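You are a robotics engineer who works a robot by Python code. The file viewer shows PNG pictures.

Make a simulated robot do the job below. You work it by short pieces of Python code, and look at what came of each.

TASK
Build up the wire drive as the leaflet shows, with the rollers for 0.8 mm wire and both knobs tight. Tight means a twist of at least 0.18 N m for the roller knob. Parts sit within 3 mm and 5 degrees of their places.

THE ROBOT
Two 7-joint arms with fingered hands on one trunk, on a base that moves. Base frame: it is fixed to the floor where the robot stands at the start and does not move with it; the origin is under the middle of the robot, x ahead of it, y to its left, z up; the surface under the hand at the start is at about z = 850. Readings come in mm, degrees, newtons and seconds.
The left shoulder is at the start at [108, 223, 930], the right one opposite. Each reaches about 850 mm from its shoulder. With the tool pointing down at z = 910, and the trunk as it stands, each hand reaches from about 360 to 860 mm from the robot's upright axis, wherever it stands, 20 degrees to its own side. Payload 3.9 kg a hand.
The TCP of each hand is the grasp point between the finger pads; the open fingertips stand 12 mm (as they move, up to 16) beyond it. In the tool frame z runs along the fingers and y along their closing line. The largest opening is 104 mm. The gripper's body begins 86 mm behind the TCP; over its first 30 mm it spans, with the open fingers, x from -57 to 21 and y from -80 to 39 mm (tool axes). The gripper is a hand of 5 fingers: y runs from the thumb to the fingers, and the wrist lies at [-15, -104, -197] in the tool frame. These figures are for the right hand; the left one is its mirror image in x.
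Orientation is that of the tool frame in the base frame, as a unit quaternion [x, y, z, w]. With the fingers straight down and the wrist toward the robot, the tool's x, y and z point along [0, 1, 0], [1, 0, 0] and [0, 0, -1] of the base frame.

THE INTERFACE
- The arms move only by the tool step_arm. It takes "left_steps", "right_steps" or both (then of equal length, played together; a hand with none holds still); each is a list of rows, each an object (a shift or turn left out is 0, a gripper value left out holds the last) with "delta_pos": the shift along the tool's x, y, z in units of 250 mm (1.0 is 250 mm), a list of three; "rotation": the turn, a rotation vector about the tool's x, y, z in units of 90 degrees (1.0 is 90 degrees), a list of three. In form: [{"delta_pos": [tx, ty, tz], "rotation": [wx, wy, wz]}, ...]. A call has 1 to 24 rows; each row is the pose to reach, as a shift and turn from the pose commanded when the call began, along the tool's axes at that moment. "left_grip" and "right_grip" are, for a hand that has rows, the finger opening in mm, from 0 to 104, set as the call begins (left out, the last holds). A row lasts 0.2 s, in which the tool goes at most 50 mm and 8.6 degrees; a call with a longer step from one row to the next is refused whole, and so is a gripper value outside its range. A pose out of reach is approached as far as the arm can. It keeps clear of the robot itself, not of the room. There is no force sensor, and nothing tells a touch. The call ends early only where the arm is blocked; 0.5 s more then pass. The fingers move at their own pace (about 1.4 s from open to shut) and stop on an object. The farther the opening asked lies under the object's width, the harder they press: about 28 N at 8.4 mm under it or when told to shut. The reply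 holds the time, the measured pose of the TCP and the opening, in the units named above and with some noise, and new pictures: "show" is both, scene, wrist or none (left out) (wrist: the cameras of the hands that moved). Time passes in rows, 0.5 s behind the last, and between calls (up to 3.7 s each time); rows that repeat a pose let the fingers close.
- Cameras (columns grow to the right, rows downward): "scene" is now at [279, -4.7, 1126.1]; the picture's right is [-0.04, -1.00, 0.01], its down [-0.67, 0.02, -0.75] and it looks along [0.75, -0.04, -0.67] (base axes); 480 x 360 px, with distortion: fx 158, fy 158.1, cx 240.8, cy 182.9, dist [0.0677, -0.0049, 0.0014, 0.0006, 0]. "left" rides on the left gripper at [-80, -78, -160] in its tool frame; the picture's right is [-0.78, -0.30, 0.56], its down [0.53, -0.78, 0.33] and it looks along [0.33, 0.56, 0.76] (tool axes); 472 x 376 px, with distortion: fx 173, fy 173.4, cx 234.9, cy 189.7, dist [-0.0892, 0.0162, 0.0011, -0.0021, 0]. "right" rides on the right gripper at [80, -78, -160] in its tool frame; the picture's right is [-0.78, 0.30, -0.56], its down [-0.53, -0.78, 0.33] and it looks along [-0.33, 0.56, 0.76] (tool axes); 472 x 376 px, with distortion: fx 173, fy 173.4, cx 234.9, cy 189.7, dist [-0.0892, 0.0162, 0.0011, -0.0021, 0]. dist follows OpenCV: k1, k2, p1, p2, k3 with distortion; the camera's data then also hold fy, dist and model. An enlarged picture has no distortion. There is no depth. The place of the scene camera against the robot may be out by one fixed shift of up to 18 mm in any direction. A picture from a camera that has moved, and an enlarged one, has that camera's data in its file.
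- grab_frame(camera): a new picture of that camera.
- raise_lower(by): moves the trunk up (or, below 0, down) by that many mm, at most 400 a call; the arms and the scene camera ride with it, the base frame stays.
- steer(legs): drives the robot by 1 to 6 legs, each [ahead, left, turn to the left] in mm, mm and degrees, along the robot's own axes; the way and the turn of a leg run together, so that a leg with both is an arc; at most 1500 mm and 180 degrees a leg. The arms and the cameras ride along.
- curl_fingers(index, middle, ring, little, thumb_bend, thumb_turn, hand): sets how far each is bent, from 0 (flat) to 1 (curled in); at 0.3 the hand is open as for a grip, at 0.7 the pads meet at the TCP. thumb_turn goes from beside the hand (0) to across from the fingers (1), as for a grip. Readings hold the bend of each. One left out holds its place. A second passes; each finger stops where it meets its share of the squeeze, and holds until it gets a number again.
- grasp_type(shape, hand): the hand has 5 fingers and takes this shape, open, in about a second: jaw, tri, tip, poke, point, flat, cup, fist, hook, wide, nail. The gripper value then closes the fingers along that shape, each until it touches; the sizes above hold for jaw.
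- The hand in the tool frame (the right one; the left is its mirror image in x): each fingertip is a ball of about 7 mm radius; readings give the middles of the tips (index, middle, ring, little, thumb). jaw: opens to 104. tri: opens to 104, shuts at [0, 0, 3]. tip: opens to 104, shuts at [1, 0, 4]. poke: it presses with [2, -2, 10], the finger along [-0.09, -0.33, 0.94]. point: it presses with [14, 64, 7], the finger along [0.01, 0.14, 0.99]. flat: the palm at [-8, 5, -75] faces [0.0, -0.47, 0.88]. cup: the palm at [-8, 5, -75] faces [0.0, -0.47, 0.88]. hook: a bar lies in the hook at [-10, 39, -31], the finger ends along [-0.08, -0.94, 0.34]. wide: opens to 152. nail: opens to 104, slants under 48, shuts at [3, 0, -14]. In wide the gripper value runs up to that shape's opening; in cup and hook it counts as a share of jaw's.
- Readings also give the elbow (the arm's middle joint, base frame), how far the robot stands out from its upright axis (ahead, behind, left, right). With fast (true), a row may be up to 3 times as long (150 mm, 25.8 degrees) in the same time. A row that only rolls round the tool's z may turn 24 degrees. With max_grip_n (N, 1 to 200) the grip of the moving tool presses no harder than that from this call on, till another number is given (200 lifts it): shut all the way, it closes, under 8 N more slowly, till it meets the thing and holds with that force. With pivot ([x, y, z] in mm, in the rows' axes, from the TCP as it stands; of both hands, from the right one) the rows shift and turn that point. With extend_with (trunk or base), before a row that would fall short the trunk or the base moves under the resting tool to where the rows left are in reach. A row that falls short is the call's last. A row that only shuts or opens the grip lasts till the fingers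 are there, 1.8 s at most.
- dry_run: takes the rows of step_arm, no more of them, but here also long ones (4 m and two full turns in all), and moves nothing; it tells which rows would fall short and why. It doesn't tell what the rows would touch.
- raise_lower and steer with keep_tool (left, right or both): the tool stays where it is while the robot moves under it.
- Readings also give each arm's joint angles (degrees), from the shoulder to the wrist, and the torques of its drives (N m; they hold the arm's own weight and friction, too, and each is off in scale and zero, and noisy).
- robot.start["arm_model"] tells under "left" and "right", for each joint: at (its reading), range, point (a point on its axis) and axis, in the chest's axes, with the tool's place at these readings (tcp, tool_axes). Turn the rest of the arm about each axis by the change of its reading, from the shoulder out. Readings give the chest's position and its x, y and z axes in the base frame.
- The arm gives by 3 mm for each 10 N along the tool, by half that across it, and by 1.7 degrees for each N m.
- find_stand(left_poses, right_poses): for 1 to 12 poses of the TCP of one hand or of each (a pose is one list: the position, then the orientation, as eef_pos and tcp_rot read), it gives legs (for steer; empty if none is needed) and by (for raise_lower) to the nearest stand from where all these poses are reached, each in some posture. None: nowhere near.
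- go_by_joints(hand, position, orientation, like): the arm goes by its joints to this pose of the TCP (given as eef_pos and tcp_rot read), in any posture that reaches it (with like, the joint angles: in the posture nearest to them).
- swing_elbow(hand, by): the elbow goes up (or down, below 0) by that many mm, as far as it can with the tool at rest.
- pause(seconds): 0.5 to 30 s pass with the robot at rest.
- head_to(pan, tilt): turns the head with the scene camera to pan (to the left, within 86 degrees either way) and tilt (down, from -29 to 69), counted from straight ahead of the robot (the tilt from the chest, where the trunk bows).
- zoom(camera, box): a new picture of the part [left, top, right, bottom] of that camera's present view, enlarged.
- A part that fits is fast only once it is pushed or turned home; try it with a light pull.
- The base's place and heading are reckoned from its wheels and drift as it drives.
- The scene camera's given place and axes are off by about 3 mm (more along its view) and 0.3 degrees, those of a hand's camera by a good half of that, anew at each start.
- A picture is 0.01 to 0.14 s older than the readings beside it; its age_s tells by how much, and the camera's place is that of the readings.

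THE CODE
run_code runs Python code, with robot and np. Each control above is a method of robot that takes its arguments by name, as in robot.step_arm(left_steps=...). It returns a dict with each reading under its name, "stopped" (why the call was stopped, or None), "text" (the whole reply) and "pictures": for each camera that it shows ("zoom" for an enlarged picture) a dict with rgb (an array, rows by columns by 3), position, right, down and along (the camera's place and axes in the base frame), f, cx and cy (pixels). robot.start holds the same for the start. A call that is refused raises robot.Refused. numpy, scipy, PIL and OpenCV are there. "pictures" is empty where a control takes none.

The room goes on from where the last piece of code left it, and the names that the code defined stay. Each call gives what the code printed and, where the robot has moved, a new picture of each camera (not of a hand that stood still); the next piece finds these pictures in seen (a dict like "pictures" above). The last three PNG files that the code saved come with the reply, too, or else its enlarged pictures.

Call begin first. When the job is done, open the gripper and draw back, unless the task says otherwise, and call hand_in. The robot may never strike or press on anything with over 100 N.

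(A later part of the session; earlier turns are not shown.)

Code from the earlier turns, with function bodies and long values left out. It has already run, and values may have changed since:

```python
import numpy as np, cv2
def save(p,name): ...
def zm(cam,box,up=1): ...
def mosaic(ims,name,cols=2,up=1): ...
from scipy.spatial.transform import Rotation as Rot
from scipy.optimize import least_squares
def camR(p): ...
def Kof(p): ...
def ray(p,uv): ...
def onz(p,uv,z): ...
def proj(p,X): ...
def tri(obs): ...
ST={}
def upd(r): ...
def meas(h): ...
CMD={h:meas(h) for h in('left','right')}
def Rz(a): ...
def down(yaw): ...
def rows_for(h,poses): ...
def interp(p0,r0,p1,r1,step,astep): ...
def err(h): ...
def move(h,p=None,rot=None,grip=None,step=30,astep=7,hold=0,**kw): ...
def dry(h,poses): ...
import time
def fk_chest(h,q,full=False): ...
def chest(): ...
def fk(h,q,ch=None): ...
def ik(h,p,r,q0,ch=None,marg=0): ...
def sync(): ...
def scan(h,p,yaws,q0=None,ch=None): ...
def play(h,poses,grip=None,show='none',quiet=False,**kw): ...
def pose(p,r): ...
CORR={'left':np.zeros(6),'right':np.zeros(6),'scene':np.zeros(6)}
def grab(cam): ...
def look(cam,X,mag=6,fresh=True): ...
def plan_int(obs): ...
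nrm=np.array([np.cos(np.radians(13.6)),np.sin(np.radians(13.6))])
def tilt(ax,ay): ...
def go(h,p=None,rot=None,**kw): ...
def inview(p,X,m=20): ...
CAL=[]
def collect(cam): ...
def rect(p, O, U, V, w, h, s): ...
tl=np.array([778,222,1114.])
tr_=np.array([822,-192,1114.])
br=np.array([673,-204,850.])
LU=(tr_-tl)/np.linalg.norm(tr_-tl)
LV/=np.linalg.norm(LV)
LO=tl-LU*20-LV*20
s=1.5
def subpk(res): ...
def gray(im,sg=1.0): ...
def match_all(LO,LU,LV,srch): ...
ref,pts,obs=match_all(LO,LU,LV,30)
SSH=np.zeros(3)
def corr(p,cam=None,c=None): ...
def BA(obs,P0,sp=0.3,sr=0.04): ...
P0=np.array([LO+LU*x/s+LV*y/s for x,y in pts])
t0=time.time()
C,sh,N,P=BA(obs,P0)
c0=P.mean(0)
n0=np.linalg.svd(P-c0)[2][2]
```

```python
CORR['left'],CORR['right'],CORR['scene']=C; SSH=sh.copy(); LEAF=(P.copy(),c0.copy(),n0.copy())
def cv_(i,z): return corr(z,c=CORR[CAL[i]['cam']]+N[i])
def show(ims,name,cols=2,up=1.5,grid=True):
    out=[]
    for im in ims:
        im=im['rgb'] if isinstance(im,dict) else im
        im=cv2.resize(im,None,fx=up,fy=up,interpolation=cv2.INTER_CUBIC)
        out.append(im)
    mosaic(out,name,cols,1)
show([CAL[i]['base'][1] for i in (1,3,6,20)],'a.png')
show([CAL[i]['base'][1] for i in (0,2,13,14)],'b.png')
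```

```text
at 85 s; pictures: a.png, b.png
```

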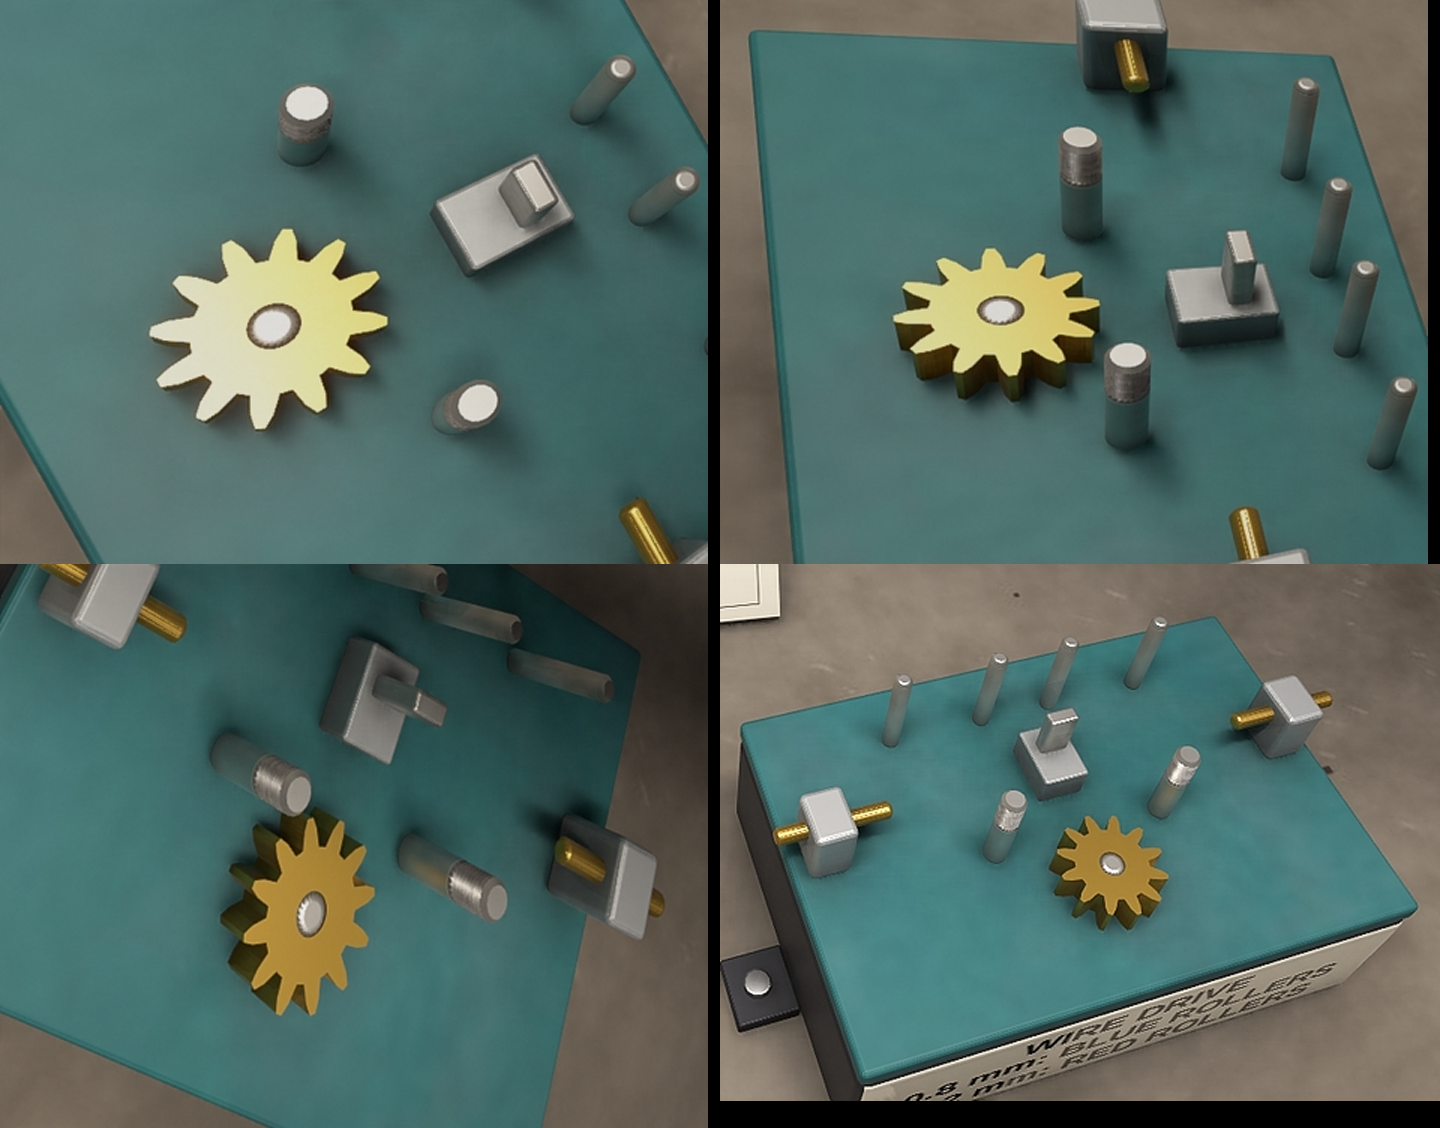

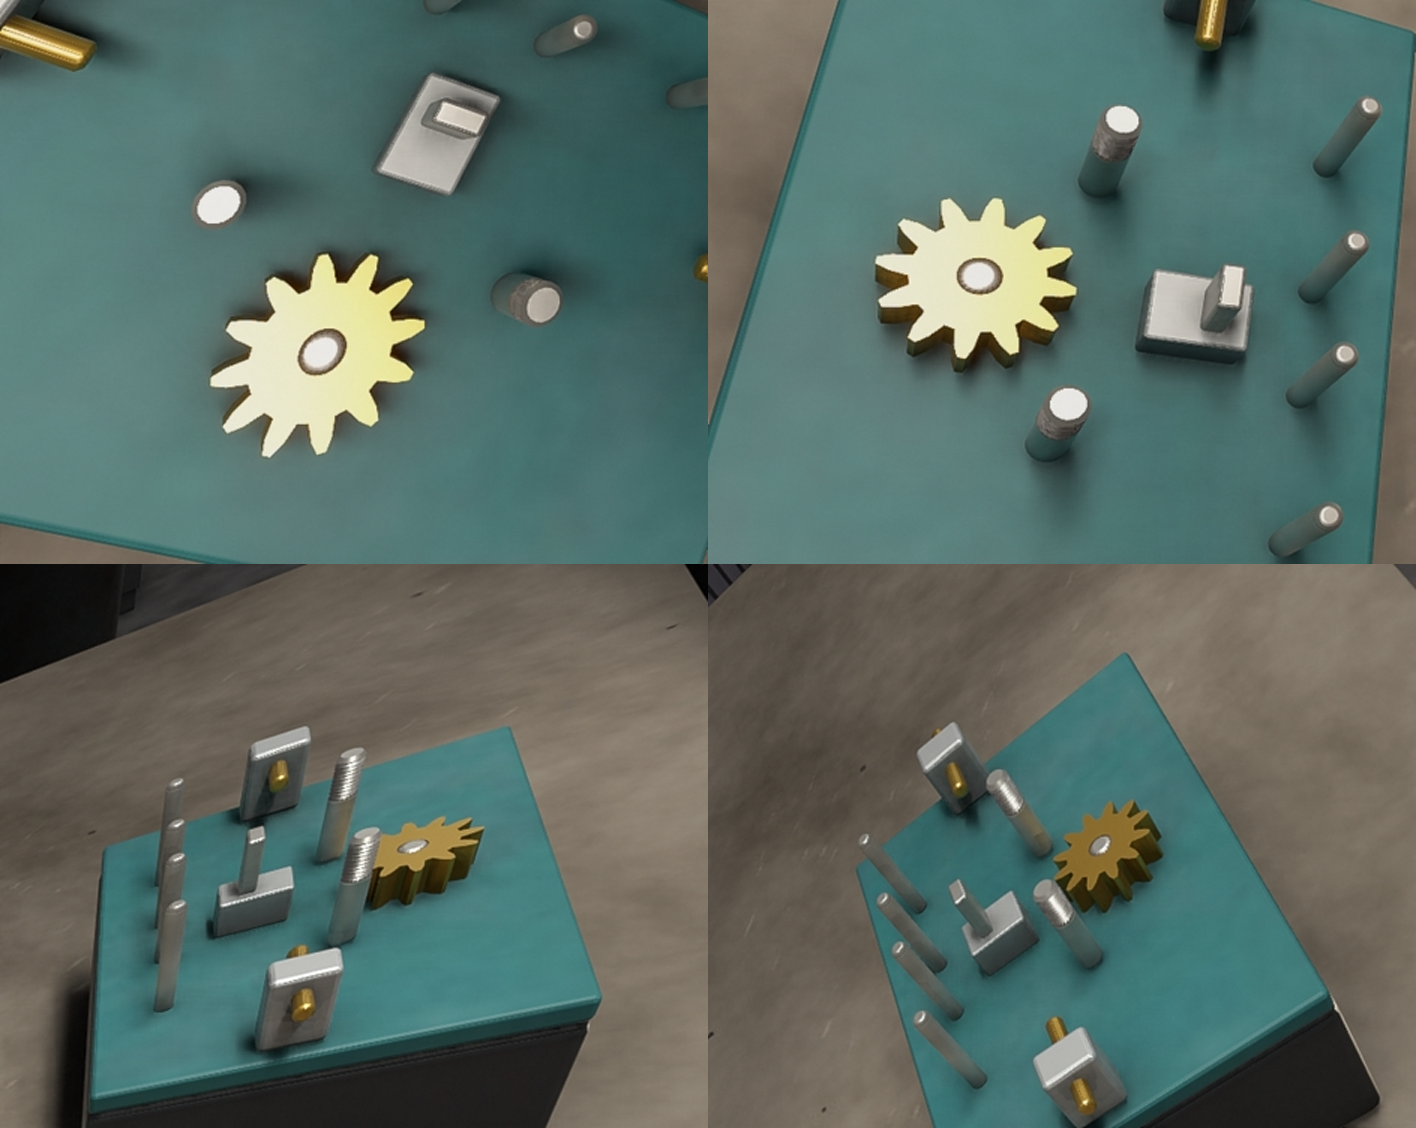

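```python
def px(uv,up=1.5): return (np.array(uv,float)+0.5)/up-0.5
F={1:dict(sL=(307,103),sR=(478,403),pin=(273,326),post=(534,184),p1=(621,67),p2=(686,180)),
3:dict(sL=(359,138),sR=(408,355),pin=(279,310),post=(519,246),p1=(586,85),p2=(619,185),p3=(647,268),p4=(684,385),cFL=(31,32),cBL=(612,56)),
6:dict(sL=(298,231),sR=(497,338),pin=(313,349),post=(431,146),p2=(440,17),p3=(516,65),p4=(608,124),cBR=(639,90)),
20:dict(sL=(294,236),sR=(468,190),pin=(393,299),post=(343,151),p1=(185,116),p2=(280,95),p3=(351,79),p4=(440,58),cFL=(143,512),cFR=(697,342),cBR=(495,53),cBL=(23,161)),
0:dict(sL=(218,204),sR=(544,303),pin=(321,353),post=(460,117),p3=(583,30)),
2:dict(sL=(414,120),sR=(361,404),pin=(271,276),post=(524,285),p1=(662,105),p2=(648,241),p3=(638,354),p4=(622,515)),
13:dict(sL=(369,270),sR=(353,189),post=(256,268),p1=(177,341),p2=(177,293),p3=(177,259),p4=(177,218),cFR=(510,163),cFL=(600,432),cBR=(104,285),cBL=(92,535)),
14:dict(sL=(337,323),sR=(289,213),post=(248,325),p1=(211,452),p2=(190,382),p3=(174,333),p4=(155,274),cFR=(418,90),cFL=(620,424))}
B={}
for k in ['sL','sR','pin','post','p1','p2','p3','p4','cFL','cFR','cBL','cBR']:
    X,res=tri([(cv_(i,CAL[i]['base'][1]),px(F[i][k])) for i in F if k in F[i]]); B[k]=X; print(k,X,res)
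d=B['p1']-B['p4']; BY=np.degrees(np.arctan2(-d[0],d[1])); print('yaw',BY, np.degrees(np.arctan2(-(B['sL']-B['sR'])[0],(B['sL']-B['sR'])[1])))
BO=(B['sL']+B['sR'])/2
for k in B: print(k,Rz(-BY).apply(B[k]-BO))
```

```text
sL [ 525.27 -265.95  943.2 ] [0.26 0.15 0.34 0.32 0.45 0.46 0.68 0.5 ]
sR [ 539.11 -324.39  943.32] [0.08 0.1  0.39 0.22 0.56 0.36 0.39 0.55]
pin [ 514.71 -299.38  920.88] [0.15 0.21 0.28 0.3  0.21 0.2 ]
post [ 557.47 -289.31  939.79] [0.29 0.5  0.2  0.25 0.38 0.22 0.21 0.29]
p1 [ 572.01 -246.77  942.75] [24.29  7.88  7.35  9.18  2.27  3.62]
p2 [ 578.98 -277.35  942.92] [19.63  6.1   3.61  4.92  6.69  1.2   1.63]
p3 [ 582.94 -296.86  945.19] [0.32 0.24 0.71 0.12 0.39 0.24 0.36]
p4 [ 590.65 -329.87  945.23] [0.19 0.28 0.49 0.38 0.43 0.39]
cFL [ 458.77 -216.    909.09] [0.45 0.65 0.2  0.81]
cFR [ 501.6  -399.03  908.19] [0.32 0.48 0.4 ]
cBL [ 578.23 -187.72  908.23] [0.62 0.48 0.36]
cBR [ 621.43 -372.19  907.55] [0.2  0.07 0.26]
yaw 12.641673948778815 13.327373923832644
sL [-0.36 30.03 -0.06]
sR [  0.36 -30.03   0.06]
pin [-17.98  -0.28 -22.37]
post [25.95  0.19 -3.47]
p1 [49.45 38.51 -0.5 ]
p2 [49.55  7.15 -0.34]
p3 [ 49.15 -12.75   1.93]
p4 [ 49.45 -46.65   1.97]
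cFL [-54.31  93.32 -34.17]
cFR [-52.58 -94.65 -35.07]
cBL [ 68.44  94.77 -35.03]
cBR [ 70.22 -94.68 -35.71]
at 85 s; pictures: none, as the robot has not moved
```

```python
F[1]['p3']=F[1].pop('p2');F[1]['p2']=F[1].pop('p1')
for k in ['p1','p2','p3']:
    X,res=tri([(cv_(i,CAL[i]['base'][1]),px(F[i][k])) for i in F if k in F[i]]); B[k]=X; print(k,X,res)
d=B['p1']-B['p4']; BY=np.degrees(np.arctan2(-d[0],d[1])); print('yaw',BY)
for k in B: print(k,Rz(-BY).apply(B[k]-BO))
n3=np.r_[nrm,0];t3=np.array([nrm[1],-nrm[0],0])
vs=[cv_(i,CAL[i]['full']) for i in (0,1,4,7,8,9,16)]
sc_=[]
for dist in range(890,1060,5):
    prof=[]
    for v in vs:
        im,m=rect(v,n3*dist+t3*100+[0,0,1350],t3,np.array([0,0,-1.]),700,200,0.5)
        g=gray(im,0.7); gx=np.abs(cv2.Sobel(g,cv2.CV_32F,1,0))
        imf=im.astype(float); wall=m&(imf[...,2]>imf[...,1]+3)&(imf.sum(2)>120)
        wall=cv2.erode(wall.astype(np.uint8),np.ones((5,5)))>0
        pr=np.where(wall.sum(0)>10,(gx*wall).sum(0)/np.maximum(wall.sum(0),1),np.nan); prof.append(pr)
    prof=np.array(prof);cs=[]
    for i in range(len(vs)):
        for j in range(i):
            k=~np.isnan(prof[i]+prof[j])
            if k.sum()>60: cs.append(np.corrcoef(prof[i][k],prof[j][k])[0,1])
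    sc_.append((dist,round(float(np.mean(cs)),2),len(cs)))
print(sc_)
```

```text
p1 [ 569.26 -238.48  945.12] [0.22 0.41 0.46 0.17 0.33]
p2 [ 576.92 -271.46  945.14] [0.24 0.22 0.16 0.56 0.22 0.06 0.36]
p3 [ 582.94 -296.83  945.21] [0.13 0.33 0.24 0.72 0.1  0.37 0.25 0.36]
yaw 13.173915727740516
sL [-0.08 30.03 -0.06]
sR [  0.08 -30.03   0.06]
pin [-17.98  -0.11 -22.37]
post [25.95 -0.05 -3.47]
p1 [49.01 46.75  1.86]
p2 [48.96 12.9   1.88]
p3 [ 49.03 -13.18   1.95]
p4 [ 49.01 -47.11   1.97]
cFL [-53.44  93.82 -34.17]
cFR [-53.45 -94.15 -35.07]
cBL [ 69.32  94.13 -35.03]
cBR [ 69.34 -95.33 -35.71]
numpy/_core/fromnumeric.py:3860: RuntimeWarning: Mean of empty slice.
  return _methods._mean(a, axis=axis, dtype=dtype,
numpy/_core/_methods.py:144: RuntimeWarning: invalid value encountered in scalar divide
  ret = ret.dtype.type(ret / rcount)
[(890, nan, 0), (895, nan, 0), (900, nan, 0), (905, nan, 0), (910, nan, 0), (915, nan, 0), (920, nan, 0), (925, nan, 0), (930, nan, 0), (935, nan, 0), (940, nan, 0), (945, nan, 0), (950, nan, 0), (955, nan, 0), (960, nan, 0), (965, nan, 0), (970, nan, 0), (975, nan, 0), (980, nan, 0), (985, nan, 0), (990, nan, 0), (995, nan, 0), (1000, nan, 0), (1005, nan, 0), (1010, nan, 0), (1015, nan, 0), (1020, nan, 0), (1025, nan, 0), (1030, nan, 0), (1035, nan, 0), (1040, nan, 0), (1045, nan, 0), (1050, nan, 0), (1055, nan, 0)]
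at 85 s; pictures: none, as the robot has not moved
```

```python
def wallscore(dist):
    prof=[];ims=[]
    for v in vs:
        im,m=rect(v,n3*dist+t3*50+[0,0,1300],t3,np.array([0,0,-1.]),800,400,0.6); ims.append(im)
        g=gray(im,0.7); gx=np.abs(cv2.Sobel(g,cv2.CV_32F,1,0))
        imf=cv2.GaussianBlur(im.astype(np.float32),(0,0),1.5); wall=m&(imf[...,2]>imf[...,1]-1)&(imf.sum(2)>150)&(imf.sum(2)<420)&(imf[...,0]>imf[...,1]+1)
        wall=cv2.erode(wall.astype(np.uint8),np.ones((5,5)))>0
        pr=np.where(wall.sum(0)>10,(gx*wall).sum(0)/np.maximum(wall.sum(0),1),np.nan); prof.append(pr)
    prof=np.array(prof);cs=[]
    for i in range(len(vs)):
        for j in range(i):
            k=~np.isnan(prof[i]+prof[j])
            if k.sum()>60: cs.append(np.corrcoef(prof[i][k],prof[j][k])[0,1])
    return (round(float(np.mean(cs)),2) if cs else 0),len(cs),ims
sc_=[(d,)+wallscore(d)[:2] for d in range(890,1060,5)];print(sc_)
best=max(sc_,key=lambda x:x[1])[0]
mosaic(wallscore(best)[2][:6],'a.png',2,1)
```

```text
[(890, 0.34, 20), (895, 0.41, 20), (900, 0.49, 20), (905, 0.59, 20), (910, 0.73, 20), (915, 0.67, 21), (920, 0.56, 21), (925, 0.48, 21), (930, 0.4, 21), (935, 0.34, 21), (940, 0.29, 21), (945, 0.25, 21), (950, 0.22, 21), (955, 0.23, 21), (960, 0.24, 21), (965, 0.27, 21), (970, 0.28, 21), (975, 0.24, 21), (980, 0.22, 21), (985, 0.22, 21), (990, 0.2, 21), (995, 0.18, 21), (1000, 0.17, 21), (1005, 0.16, 21), (1010, 0.15, 21), (1015, 0.14, 21), (1020, 0.12, 21), (1025, 0.11, 21), (1030, 0.1, 21), (1035, 0.09, 21), (1040, 0.09, 21), (1045, 0.09, 21), (1050, 0.09, 21), (1055, 0.09, 21)]
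at 85 s; pictures: a.png
```

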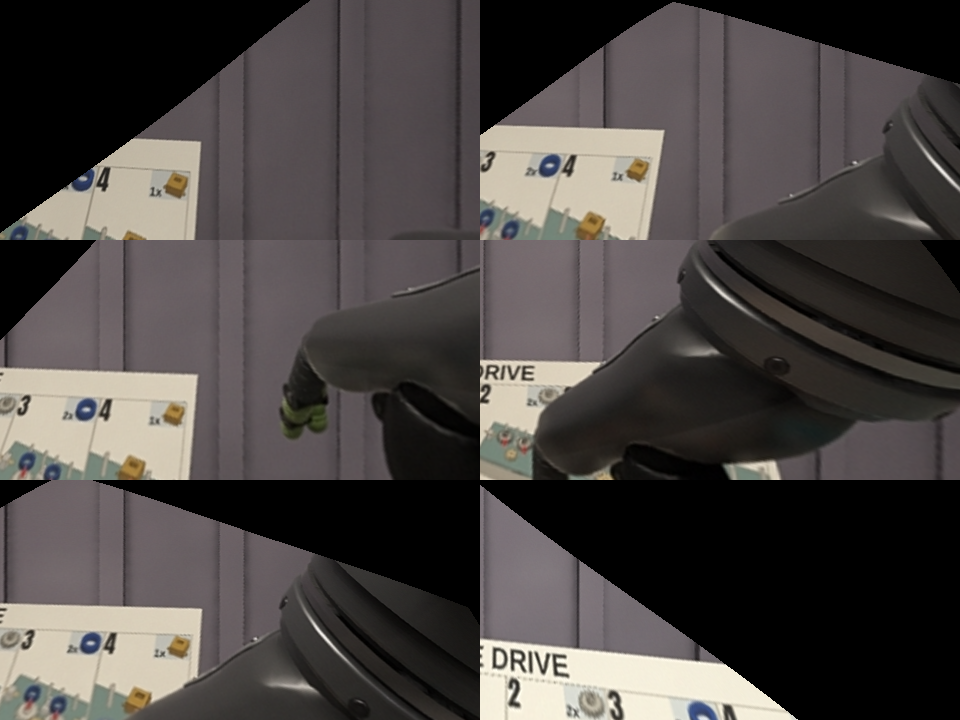

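```python
def settle(h,t=0.5):
    upd(robot.pause(seconds=t))
def fix(h,tol=0.4,n=3,quiet=True,**kw):
    # in free air: bring the measured pose onto the aim
    tgt=CMD[h]
    for i in range(n):
        e=err(h)
        if np.linalg.norm(e[0])<tol and np.linalg.norm(e[1])<0.25: break
        CMD[h]=meas(h); play(h,[tgt,tgt],quiet=True,**kw)
    if not quiet: print('fixed',err(h))
go('right',[720,-350,1020],down(45),quiet=True); fix('right',quiet=False)
TIPS={}
for g in (60,45,35,25,15):
    move('right',grip=g,hold=2,quiet=True); TIPS[g]=np.array(ST['right_fingertips']); print(g,ST['right_width'],ST['right_fingertips'])
move('right',grip=60,hold=2,quiet=True)
A1=[look('right',[870,-235,860],5)];A1.append(look('right',[780,-200,950],2,False))
go('right',[800,-400,1000],down(55),quiet=True); settle('right')
A2=[look('right',[870,-235,860],5)];A2.append(look('right',[780,-200,950],2,False))
show(A1+A2,'a.png')
```

```text
fixed (array([-0.9,  0.6, -0.8]), array([-0.15, -0.06, -0.03]))
60 61.0 [[9.2, 37.5, 4.6], [-9.1, 37.2, 4.2], [-24.7, -6.8, -54.8], [-36.7, -8.1, -62.4], [-0.3, -37.6, 2.7]]
45 43.3 [[9.4, 29.1, 3.5], [-9.3, 30.1, 3.9], [-23.9, -7.7, -55.1], [-36.7, -8.1, -62.4], [0.3, -31.0, 3.2]]
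35 33.6 [[7.8, 23.4, 3.6], [-8.9, 23.1, 4.0], [-24.7, -7.1, -55.1], [-37.3, -7.5, -61.0], [0.3, -25.4, 2.6]]
25 24.5 [[8.2, 18.1, 3.5], [-9.7, 18.5, 2.9], [-24.7, -7.1, -55.1], [-37.3, -7.5, -61.0], [-0.3, -19.6, 1.5]]
15 15.0 [[7.7, 13.9, 4.3], [-8.6, 13.5, 4.2], [-24.7, -7.1, -55.1], [-37.3, -7.5, -61.0], [0.0, -14.1, 2.2]]
at 99 s; pictures: scene, right, a.png
```

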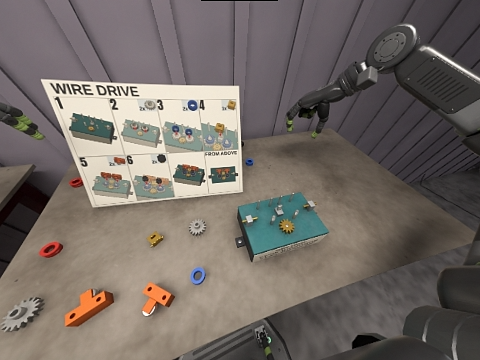

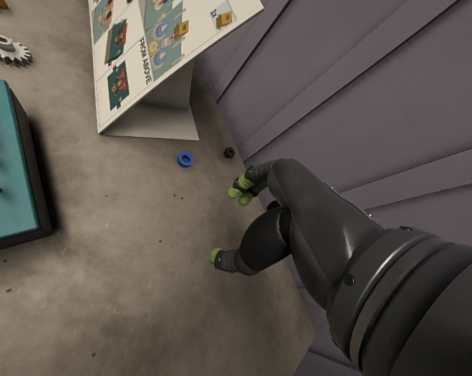

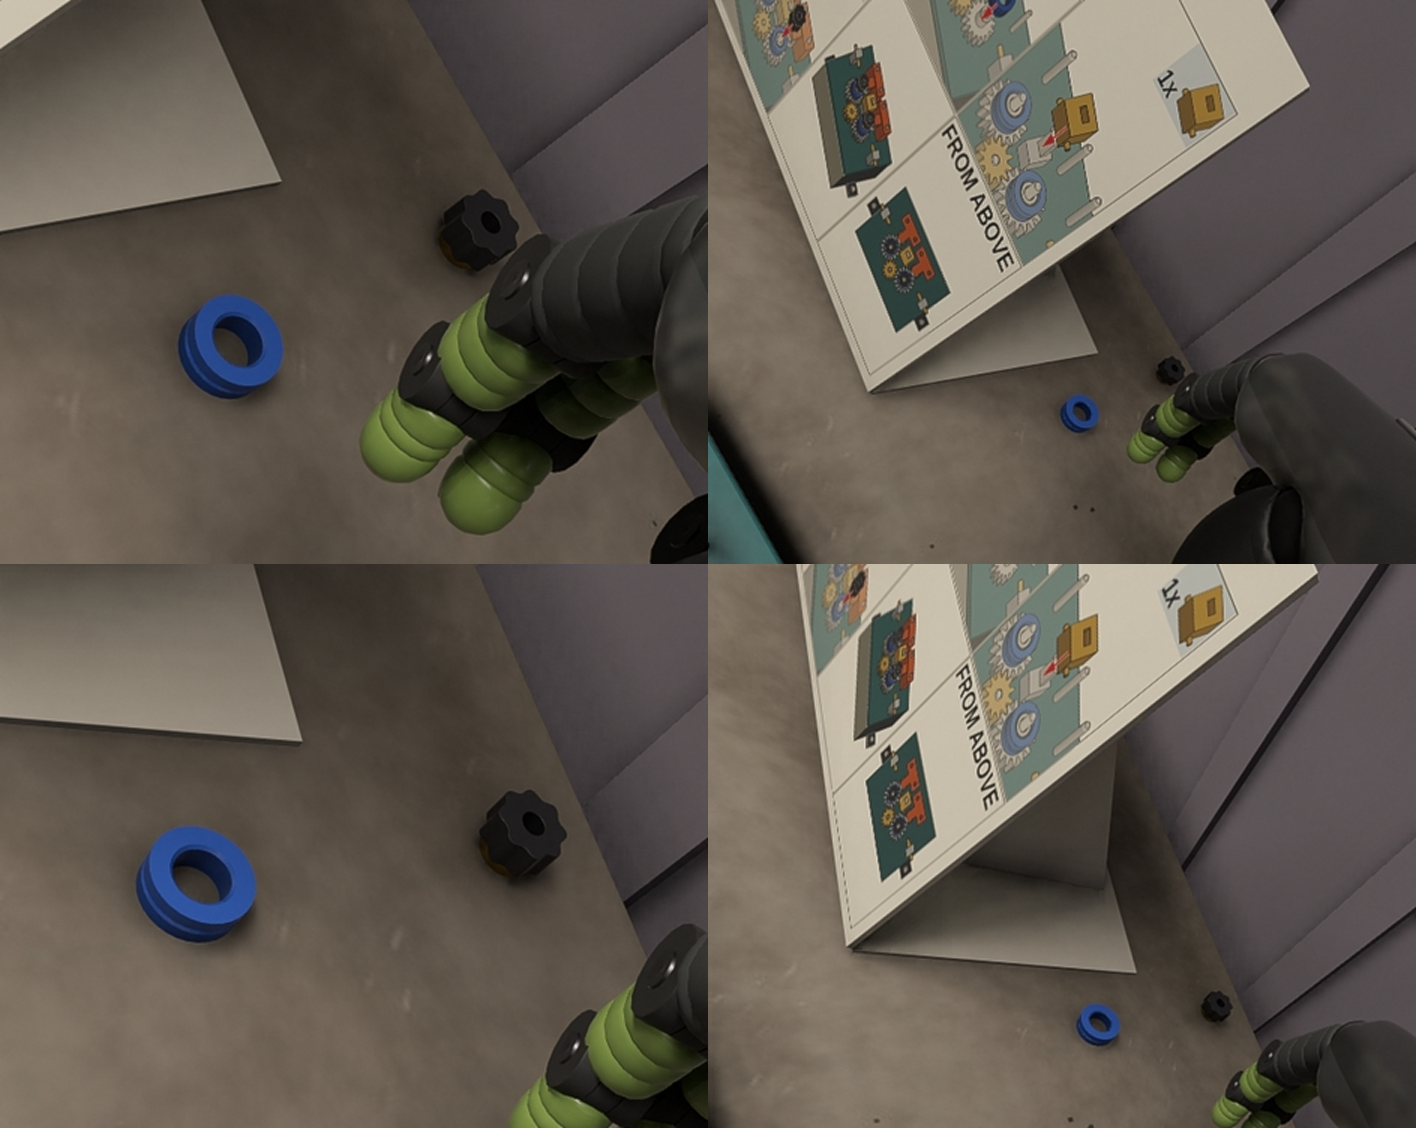

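```python
blue2,res=tri([(A1[0],px((239,340))),(A2[0],px((201,310)))]);print(blue2,res)
knob2,res=tri([(A1[0],px((491,222))),(A2[0],px((533,260)))]);print(knob2,res)
print('foot',tri([(A1[0],px((280,181))),(A2[0],px((302,177)))]))
print('speck',tri([(A1[1],px((368,507))),(A2[1],px((362,555)))]),tri([(A1[1],px((224,546))),(A2[1],px((168,557)))]))
print('tr',tri([(A1[1],px((601,87))),(A2[1],px((610,11)))]),'br',tri([(A1[1],px((161,389))),(A2[1],px((139,381)))]))
for i in range(4):
    upd(robot.pause(seconds=0.5)); print('rest',err('right'))
p0=CMD['right'][0].copy()
for d in ([0.5,0,0],[1,0,0],[2,0,0],[1,0,0],[0,0,0],[0,1,0],[0,0,0],[0,0,1],[0,0,0],[0,0,-1],[0,0,0]):
    move('right',p0+d,hold=1,quiet=True); print(d,meas('right')[0]-p0,ST['chest position'],ST['robot x, y, heading'])
```

```text
[ 818.04 -248.27  861.76] [0.37 0.37]
[ 932.91 -220.78  868.18] [0.25 0.25]
foot (array([ 862.4 , -190.83,  850.61]), array([0., 0.]))
speck (array([ 790.11, -321.67,  851.15]), array([0.51, 0.51])) (array([ 683.04, -318.66,  849.38]), array([0.72, 0.72]))
tr (array([ 819.93, -195.53, 1114.78]), array([0.36, 0.36])) br (array([ 670.05, -209.19,  855.83]), array([0.91, 0.91]))
rest (array([ 0.1, -1.6, -0.6]), array([ 0.25,  0.04, -0.38]))
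rest (array([ 0.1, -1.6, -0.6]), array([ 0.25,  0.04, -0.38]))
rest (array([ 0.1, -1.6, -0.5]), array([ 0.25,  0.04, -0.38]))
rest (array([ 0.1, -1.6, -0.5]), array([ 0.25,  0.04, -0.38]))
[0.5, 0, 0] [-0.3 -3.2 -1.2] [203.8, -171.4, 1074.1] [190.1, -174.5, 15.8]
[1, 0, 0] [-0.2 -3.1 -1.2] [203.7, -171.4, 1074.1] [190.1, -174.5, 15.8]
[2, 0, 0] [-0.1 -0.6  0.3] [203.8, -171.4, 1074.1] [190.1, -174.5, 15.8]
[1, 0, 0] [-0.1 -0.5  0.2] [203.7, -171.4, 1074.1] [190.1, -174.5, 15.8]
[0, 0, 0] [-1.8 -0.1 -0.6] [203.8, -171.4, 1074.1] [190.1, -174.5, 15.8]
[0, 1, 0] [-1.5  0.1 -0.5] [203.7, -171.4, 1074.1] [190.1, -174.5, 15.8]
[0, 0, 0] [-2.2  0.1  0.4] [203.7, -171.4, 1074.1] [190.1, -174.5, 15.8]
[0, 0, 1] [-1.3 -1.5 -1.1] [203.7, -171.4, 1074.1] [190.1, -174.5, 15.8]
[0, 0, 0] [-1.5  0.5 -0.2] [203.8, -171.4, 1074.1] [190.1, -174.5, 15.8]
[0, 0, -1] [-1.6 -1.8 -1.9] [203.7, -171.4, 1074.1] [190.1, -174.5, 15.8]
[0, 0, 0] [-1.4 -1.8 -1.5] [203.7, -171.4, 1074.1] [190.1, -174.5, 15.8]
at 107 s; pictures: scene
```

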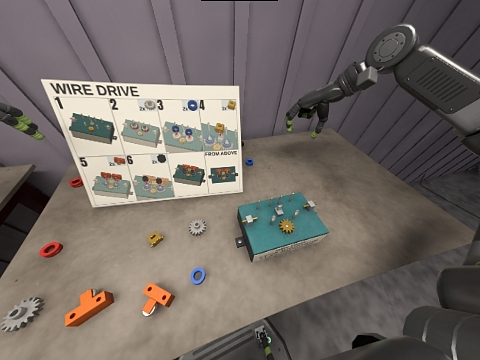

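```python
def bluec(z):
    im=z['rgb'].astype(float); m=((im[...,2]-im[...,0])>45).astype(np.uint8)
    n,lab,st,ce=cv2.connectedComponentsWithStats(m); k=1+np.argmax(st[1:,4]); return ce[k]
for d,hold in (([0,0,0],0),([0,0,0],0),([0,0,0],3),([0,0,0],8),([0,0,0],8),([0,0,-5],0),([0,0,-10],0),([0,0,-10.5],0),([0,0,-11],0),([0,0,-11.5],0),([0,0,-12],0),([0,0,-12.5],0),([0,0,-13],0)):
    move('right',p0+d,hold=hold,quiet=True); z=look('right',blue2,6)
    print(d,hold,meas('right')[0]-p0,err('right')[1],onz(z,bluec(z),860),ST['right_joint angles'])
```

```text
[0, 0, 0] 0 [-1.4 -1.8 -1.4] [ 0.22 -0.07 -0.02] [ 816.86 -248.85  860.  ] [112.4, 71.6, -85.2, 87.8, 107.8, -73.7, -21.8]
[0, 0, 0] 0 [-0.2 -1.  -0.7] [ 0.22 -0.07 -0.02] [ 816.81 -248.95  860.  ] [112.4, 71.6, -85.2, 87.8, 107.8, -73.7, -21.8]
[0, 0, 0] 3 [-0.2 -1.  -0.8] [ 0.22 -0.07 -0.02] [ 816.64 -248.95  860.  ] [112.4, 71.6, -85.2, 87.8, 107.7, -73.7, -21.8]
[0, 0, 0] 8 [-0.2 -1.  -0.8] [ 0.22 -0.07 -0.02] [ 816.74 -249.07  860.  ] [112.4, 71.6, -85.2, 87.8, 107.7, -73.7, -21.8]
[0, 0, 0] 8 [-0.2 -1.  -0.8] [ 0.22 -0.07 -0.02] [ 816.75 -249.04  860.  ] [112.4, 71.6, -85.2, 87.8, 107.7, -73.7, -21.8]
[0, 0, -5] 0 [-1.6 -1.9 -5. ] [ 0.22 -0.07 -0.02] [ 816.18 -250.94  860.  ] [111.9, 71.8, -85.3, 88.1, 107.6, -73.1, -21.9]
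[0, 0, -10] 0 [-2.9 -0.6 -9.7] [ 0.22 -0.07 -0.02] [ 815.34 -249.25  860.  ] [111.3, 72.1, -85.3, 88.7, 107.5, -72.5, -21.9]
[0, 0, -10.5] 0 [ -2.9  -0.3 -10.2] [ 0.22 -0.07 -0.02] [ 814.31 -249.79  860.  ] [111.2, 72.1, -85.3, 88.7, 107.5, -72.4, -21.8]
[0, 0, -11] 0 [ -1.1  -0.4 -10.6] [ 0.22 -0.07 -0.02] [ 814.24 -250.07  860.  ] [111.2, 72.1, -85.3, 88.7, 107.5, -72.4, -21.9]
[0, 0, -11.5] 0 [ -1.1  -0.5 -10.6] [ 0.22 -0.07 -0.02] [ 814.28 -249.84  860.  ] [111.2, 72.1, -85.3, 88.7, 107.5, -72.3, -21.9]
[0, 0, -12] 0 [ -2.2  -1.3 -12.3] [ 0.22 -0.07 -0.02] [ 816.32 -249.04  860.  ] [111.0, 72.3, -85.4, 88.8, 107.5, -72.1, -22.1]
[0, 0, -12.5] 0 [ -2.2  -1.4 -12.2] [ 0.22 -0.07 -0.02] [ 816.33 -249.09  860.  ] [111.0, 72.3, -85.4, 88.8, 107.5, -72.1, -22.1]
[0, 0, -13] 0 [ -2.2  -1.4 -12.2] [ 0.22 -0.07 -0.02] [ 816.31 -249.14  860.  ] [111.0, 72.3, -85.4, 88.8, 107.5, -72.1, -22.1]
at 116 s; pictures: scene, right, 333_zoom.png, 336_zoom.png, 339_zoom.png
```

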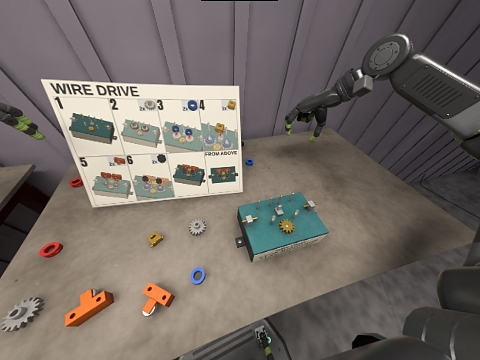

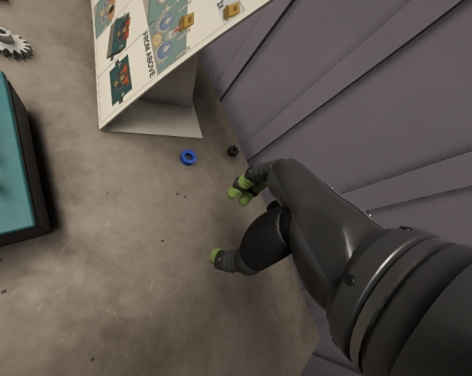

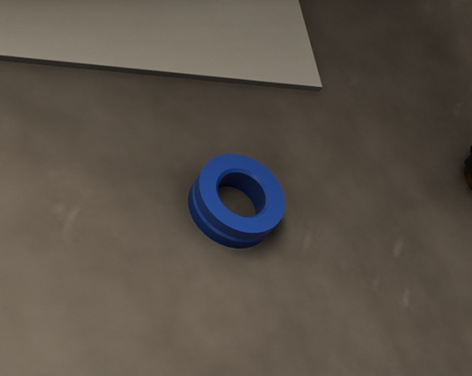

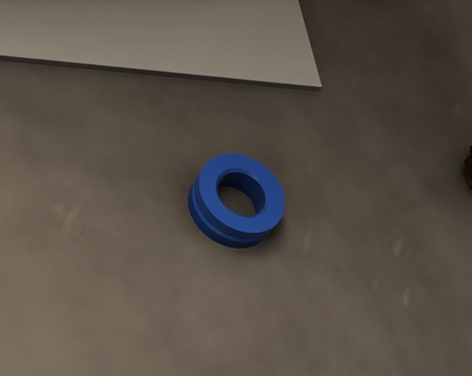

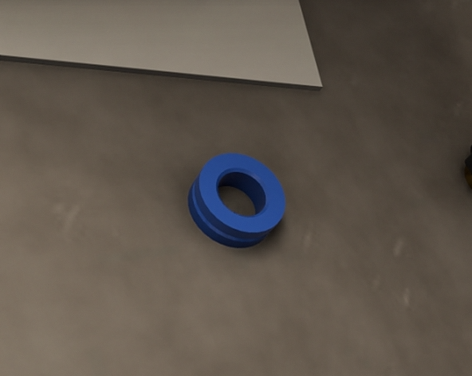

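```python
move('right',p0,quiet=True)
zr=look('right',blue2,6); Rc=camR(zr)
def camdir(z,uv): return np.array([(uv[0]-z['cx'])/z['f'],(uv[1]-z['cy'])/z['f'],1])
def rel(z,dz):
    v=Rc@camdir(z,bluec(z)); return -v*((860-zr['position'][2]-dz)/v[2])
r0=rel(zr,0)
for d in ([0.5,0,0],[1,0,0],[1.5,0,0],[2,0,0],[1.5,0,0],[1,0,0],[0,0,0],[0,.5,0],[0,1,0],[0,2,0],[0,1,0],[0,0,0],[0,0,-5],[0,0,-10],[0,0,-20],[0,0,-10],[0,0,0]):
    move('right',p0+d,quiet=True); z=look('right',blue2,6)
    print(d,'img',rel(z,d[2])-r0,'read',meas('right')[0]-p0,'cam',z['position']-zr['position'],'fk',fk('right',ST['right_joint angles'])[0]-p0)
save(z['rgb'][::4,::4],'a.png')
```

```text
[0.5, 0, 0] img [0.16 0.56 0.  ] read [-0.4 -0.4 -1. ] cam [ 0.5  0.4 -1.4] fk [-3.43 -2.2   0.98]
[1, 0, 0] img [1.22 0.67 0.  ] read [ 0.2 -1.  -1.3] cam [ 1.5  0.1 -1.3] fk [-2.4  -1.73  0.53]
[1.5, 0, 0] img [ 1.27 -0.42  0.  ] read [-0.5 -1.2 -0.6] cam [-0.3  0.3 -1.6] fk [-2.51 -2.6   0.48]
[2, 0, 0] img [ 1.29 -0.48  0.  ] read [-0.5 -1.3 -0.6] cam [-0.2  0.2 -1.6] fk [-2.41 -2.6   0.45]
[1.5, 0, 0] img [ 1.14 -0.82  0.  ] read [-0.5 -1.3 -0.6] cam [-0.2  0.2 -1.6] fk [-2.41 -2.6   0.45]
[1, 0, 0] img [ 1.57 -0.31  0.  ] read [-0.1 -0.8 -1.7] cam [ 1.5 -0.9 -0.3] fk [-2.25 -3.1   1.04]
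[0, 0, 0] img [ 0.66 -0.03  0.  ] read [-1.  -0.6 -1.9] cam [ 0.4 -0.6  0.2] fk [-3.43 -2.54  0.81]
[0, 0.5, 0] img [ 0.67 -0.06  0.  ] read [-1.  -0.7 -2. ] cam [ 0.4 -0.6  0.1] fk [-3.23 -2.35  0.97]
[0, 1, 0] img [0.14 1.21 0.  ] read [-0.4 -0.9 -0.8] cam [ 1.1 -1.2  0.3] fk [-3.93 -1.63  2.21]
[0, 2, 0] img [0.3  2.01 0.  ] read [-0.2  1.  -0.8] cam [ 0.1  1.2 -1.5] fk [-3.5  -0.91  1.49]
[0, 1, 0] img [0.4  1.19 0.  ] read [0.3 0.5 0.1] cam [-0.2 -0.9 -0.9] fk [-3.63 -1.29  1.44]
[0, 0, 0] img [ 0.27 -0.28  0.  ] read [-0.6 -1.4 -1.4] cam [ 0.9 -1.  -1.6] fk [-3.24 -2.65  1.41]
[0, 0, -5] img [-0.59  0.05 -5.  ] read [-0.8 -0.2 -5.7] cam [-0.8 -0.5 -6.1] fk [-4.33 -2.94 -3.22]
[0, 0, -10] img [ -0.7   -0.01 -10.  ] read [ -1.9  -0.7 -10.3] cam [  0.4  -1.7 -11.3] fk [-4.32 -2.72 -8.25]
[0, 0, -20] img [ -0.5    0.26 -20.  ] read [ -0.6  -0.4 -20.9] cam [  0.3  -0.1 -21. ] fk [ -4.37  -1.9  -18.92]
[0, 0, -10] img [ -0.13   1.14 -10.  ] read [ -2.    0.6 -10.7] cam [  0.2  -0.3 -11.7] fk [-4.32 -1.99 -8.19]
[0, 0, 0] img [-1.11  1.44  0.  ] read [-2.4 -1.1 -0.2] cam [-0.9  0.2 -0.6] fk [-5.04 -1.66  1.63]
at 125 s; pictures: scene, right, a.png
```

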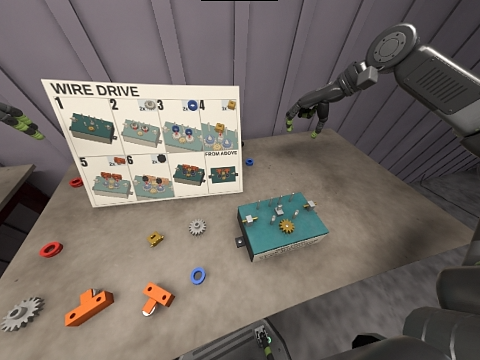

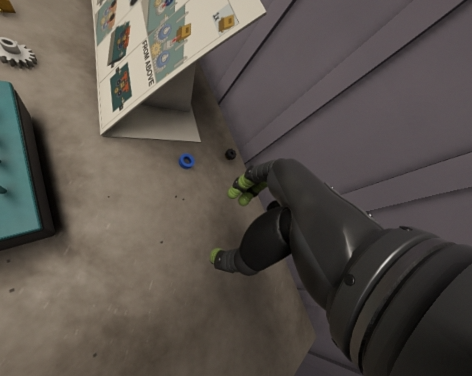

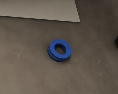

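```python
from scipy.ndimage import map_coordinates
from scipy.optimize import minimize
EX=np.array([1.,0,0]);EY=np.array([0,1.,0]);EZ=np.array([0,0,1.])
def top(p,c,half=25,s=10,yaw=0,marks=(),circ=()):
    # top view on the plane z=c[2]; picture up = +x (turned by yaw), picture left = +y
    c=np.array(c,float);ux=Rz(yaw).apply(EX);uy=Rz(yaw).apply(EY)
    im,m=rect(p,c+ux*half+uy*half,-uy,-ux,2*half,2*half,s); im=im.copy()
    def P(X): d=np.array(X,float)[:2]-c[:2]; return ((half-d@uy[:2])*s,(half-d@ux[:2])*s)
    for k in range(-int(half),int(half)+1):
        l=8 if k%5==0 else 3; t=int(round((half+k)*s))
        for a_,b_ in(((t,0),(t,l)),((0,t),(l,t))): cv2.line(im,a_,b_,(255,255,0),1)
    for X in [c]+list(marks):
        u,v=P(X); cv2.drawMarker(im,(int(round(u)),int(round(v))),(255,0,0),cv2.MARKER_CROSS,10,1)
    for X,r in circ:
        u,v=P(X)
        for a_ in np.radians(np.arange(0,360,10)): cv2.circle(im,(int(round(u+r*s*np.cos(a_))),int(round(v+r*s*np.sin(a_)))),1,(255,255,0),-1)
    return im
def sample(imf,uv): return np.stack([map_coordinates(imf[...,k],[uv[:,1],uv[:,0]],order=1,mode='nearest') for k in range(imf.shape[2])],1)
def ring(c,r,n=72,Rm=None):
    a_=np.linspace(0,2*np.pi,n,endpoint=False); d=np.c_[np.cos(a_),np.sin(a_),0*a_]
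    if Rm is not None: d=Rm.apply(d)
    return np.array(c)+r*d
def cscore(p,imf,c,r,dr=0.25):
    g=np.linalg.norm(sample(imf,proj(p,ring(c,r+dr)))-sample(imf,proj(p,ring(c,r-dr))),axis=1); return np.sqrt(g+1).mean()
def circfit(p,c,radii,rng=3,free_r=False):
    imf=cv2.GaussianBlur(p['rgb'].astype(np.float32),(0,0),0.8); c=np.array(c,float)
    f=lambda x,rs: -sum(cscore(p,imf,c+[x[0],x[1],0],r) for r in rs)
    g=np.arange(-rng,rng+.01,0.4); best=min(((f((x,y),radii),x,y) for x in g for y in g))
    if free_r:
        so=minimize(lambda x:f(x,x[2:]),np.r_[best[1:],radii],method='Nelder-Mead',options=dict(xatol=.02,fatol=1e-3,initial_simplex=np.r_[best[1:],radii]+np.vstack([np.zeros(2+len(radii)),0.25*np.eye(2+len(radii))])))
        return c+[so.x[0],so.x[1],0],so.x[2:]
    so=minimize(lambda x:f(x,radii),best[1:],method='Nelder-Mead',options=dict(xatol=.02,fatol=1e-3,initial_simplex=np.array(best[1:])+[[0,0],[.25,0],[0,.25]]))
    return c+[so.x[0],so.x[1],0]
go('right',[820,-320,920],down(60),grip=46,quiet=True,step=20)
A3=[look('right',blue2,6),look('right',knob2,6,False)]
go('right',[818,-250,905],down(60),quiet=True,step=15)
A4=[look('right',blue2,6),look('right',knob2,6,False)]
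show([top(A3[0],blue2),top(A4[0],blue2),A3[1],A4[1]],'a.png',2,1.3)
```

```text
at 129 s; pictures: scene, right, a.png
```

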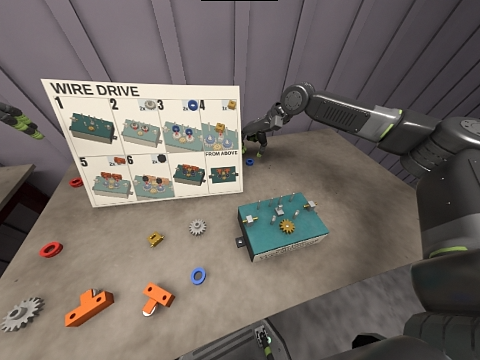

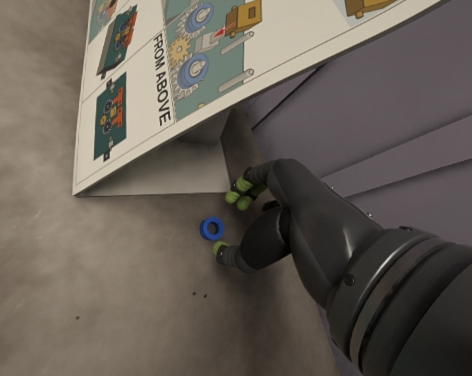

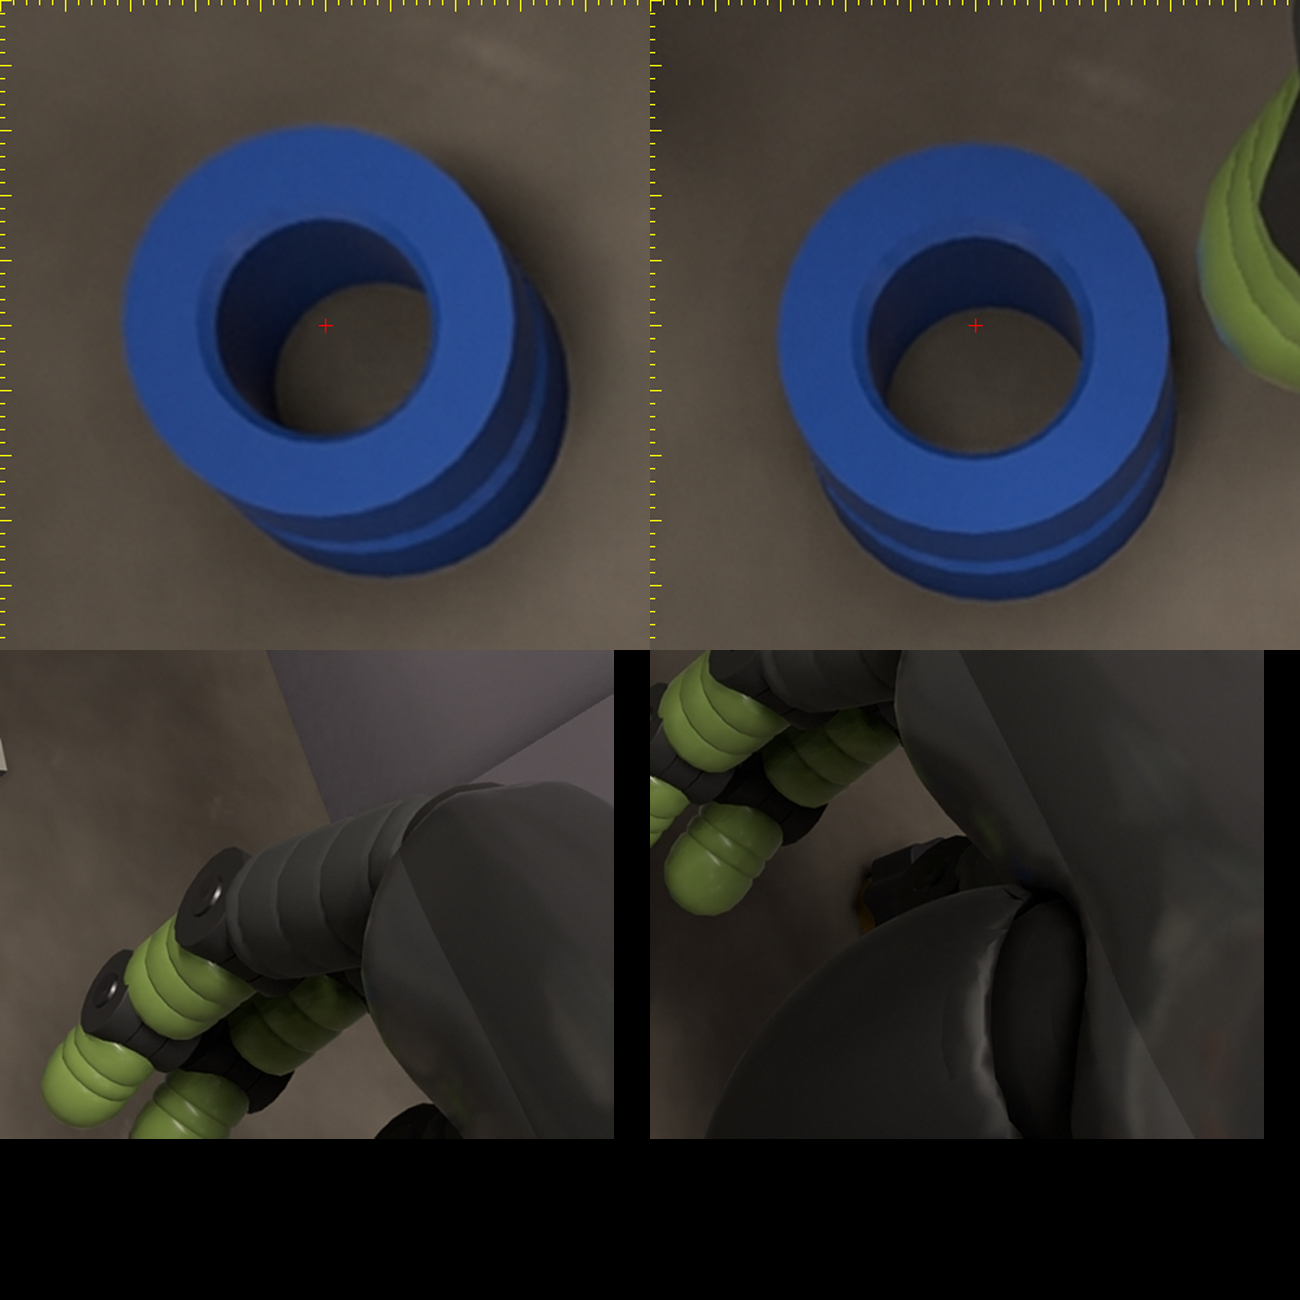

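```python
ERRS={'left':[],'right':[]}; CT={'left':[],'right':[]}
_play=play
def play(h,poses,grip=None,**kw):
    r=_play(h,poses,grip,**kw); ERRS[h].append(np.r_[err(h)]); return r
def resync(h,n=4):
    if not ERRS[h]: return
    e=np.mean(ERRS[h][-n:],0); ERRS[h]=[x-e for x in ERRS[h][-n:]]
    CMD[h]=(CMD[h][0]+e[:3],Rot.from_rotvec(np.radians(e[3:]))*CMD[h][1])
_grab=grab
def grab(cam):
    p=_grab(cam)
    if cam!='scene':
        P_,R_=meas(cam); smp=np.r_[R_.inv().apply(p['position']-P_),(R_.inv()*Rot.from_matrix(camR(p))).as_rotvec()]
        if not CT[cam] or np.linalg.norm(smp-CT[cam][-1])>0.3: CT[cam].append(smp)
    return p
c1=circfit(A3[0],blue2,[15]);c2=circfit(A4[0],blue2,[15]);print(c1,c2)
blue2=(c1+c2)/2; blue2[2]=862
g=down(60); tp=blue2-g.apply([-0.3,0.9,0])
for z in (895,885,875): move('right',[tp[0],tp[1],z],g,step=10); grab('right')
resync('right',3)
move('right',[tp[0],tp[1],863],g,step=6)
show([look('right',blue2,4),look('scene',blue2,6)],'a.png')
```

```text
[ 818.34 -247.72  861.76] [ 817.04 -248.08  861.76]
right at [ 815.3 -247.1  895.2] err [-1.68  1.43  0.2 ] [-0.05  0.25 -0.27] w 46.3 q [101.8, 55.1, -90.7, 89.7, 98.8, -55.9, -11.2]
right at [ 815.9 -248.1  885.2] err [-1.08  0.43  0.2 ] [ 0.06  0.22 -0.27] w 46.3 q [100.7, 55.2, -90.8, 89.6, 98.4, -54.9, -11.6]
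right at [ 815.9 -248.5  875.3] err [-1.08  0.03  0.3 ] [ 0.03  0.11 -0.27] w 46.3 q [101.0, 55.3, -92.9, 89.9, 98.7, -53.0, -11.8]
right at [ 817.4 -249.7  864.1] err [ 0.42 -1.17  1.1 ] [ 0.41 -0.23  0.23] w 46.3 q [99.2, 55.6, -92.7, 89.6, 98.6, -51.2, -13.4]
at 132 s; pictures: scene, right, a.png
```

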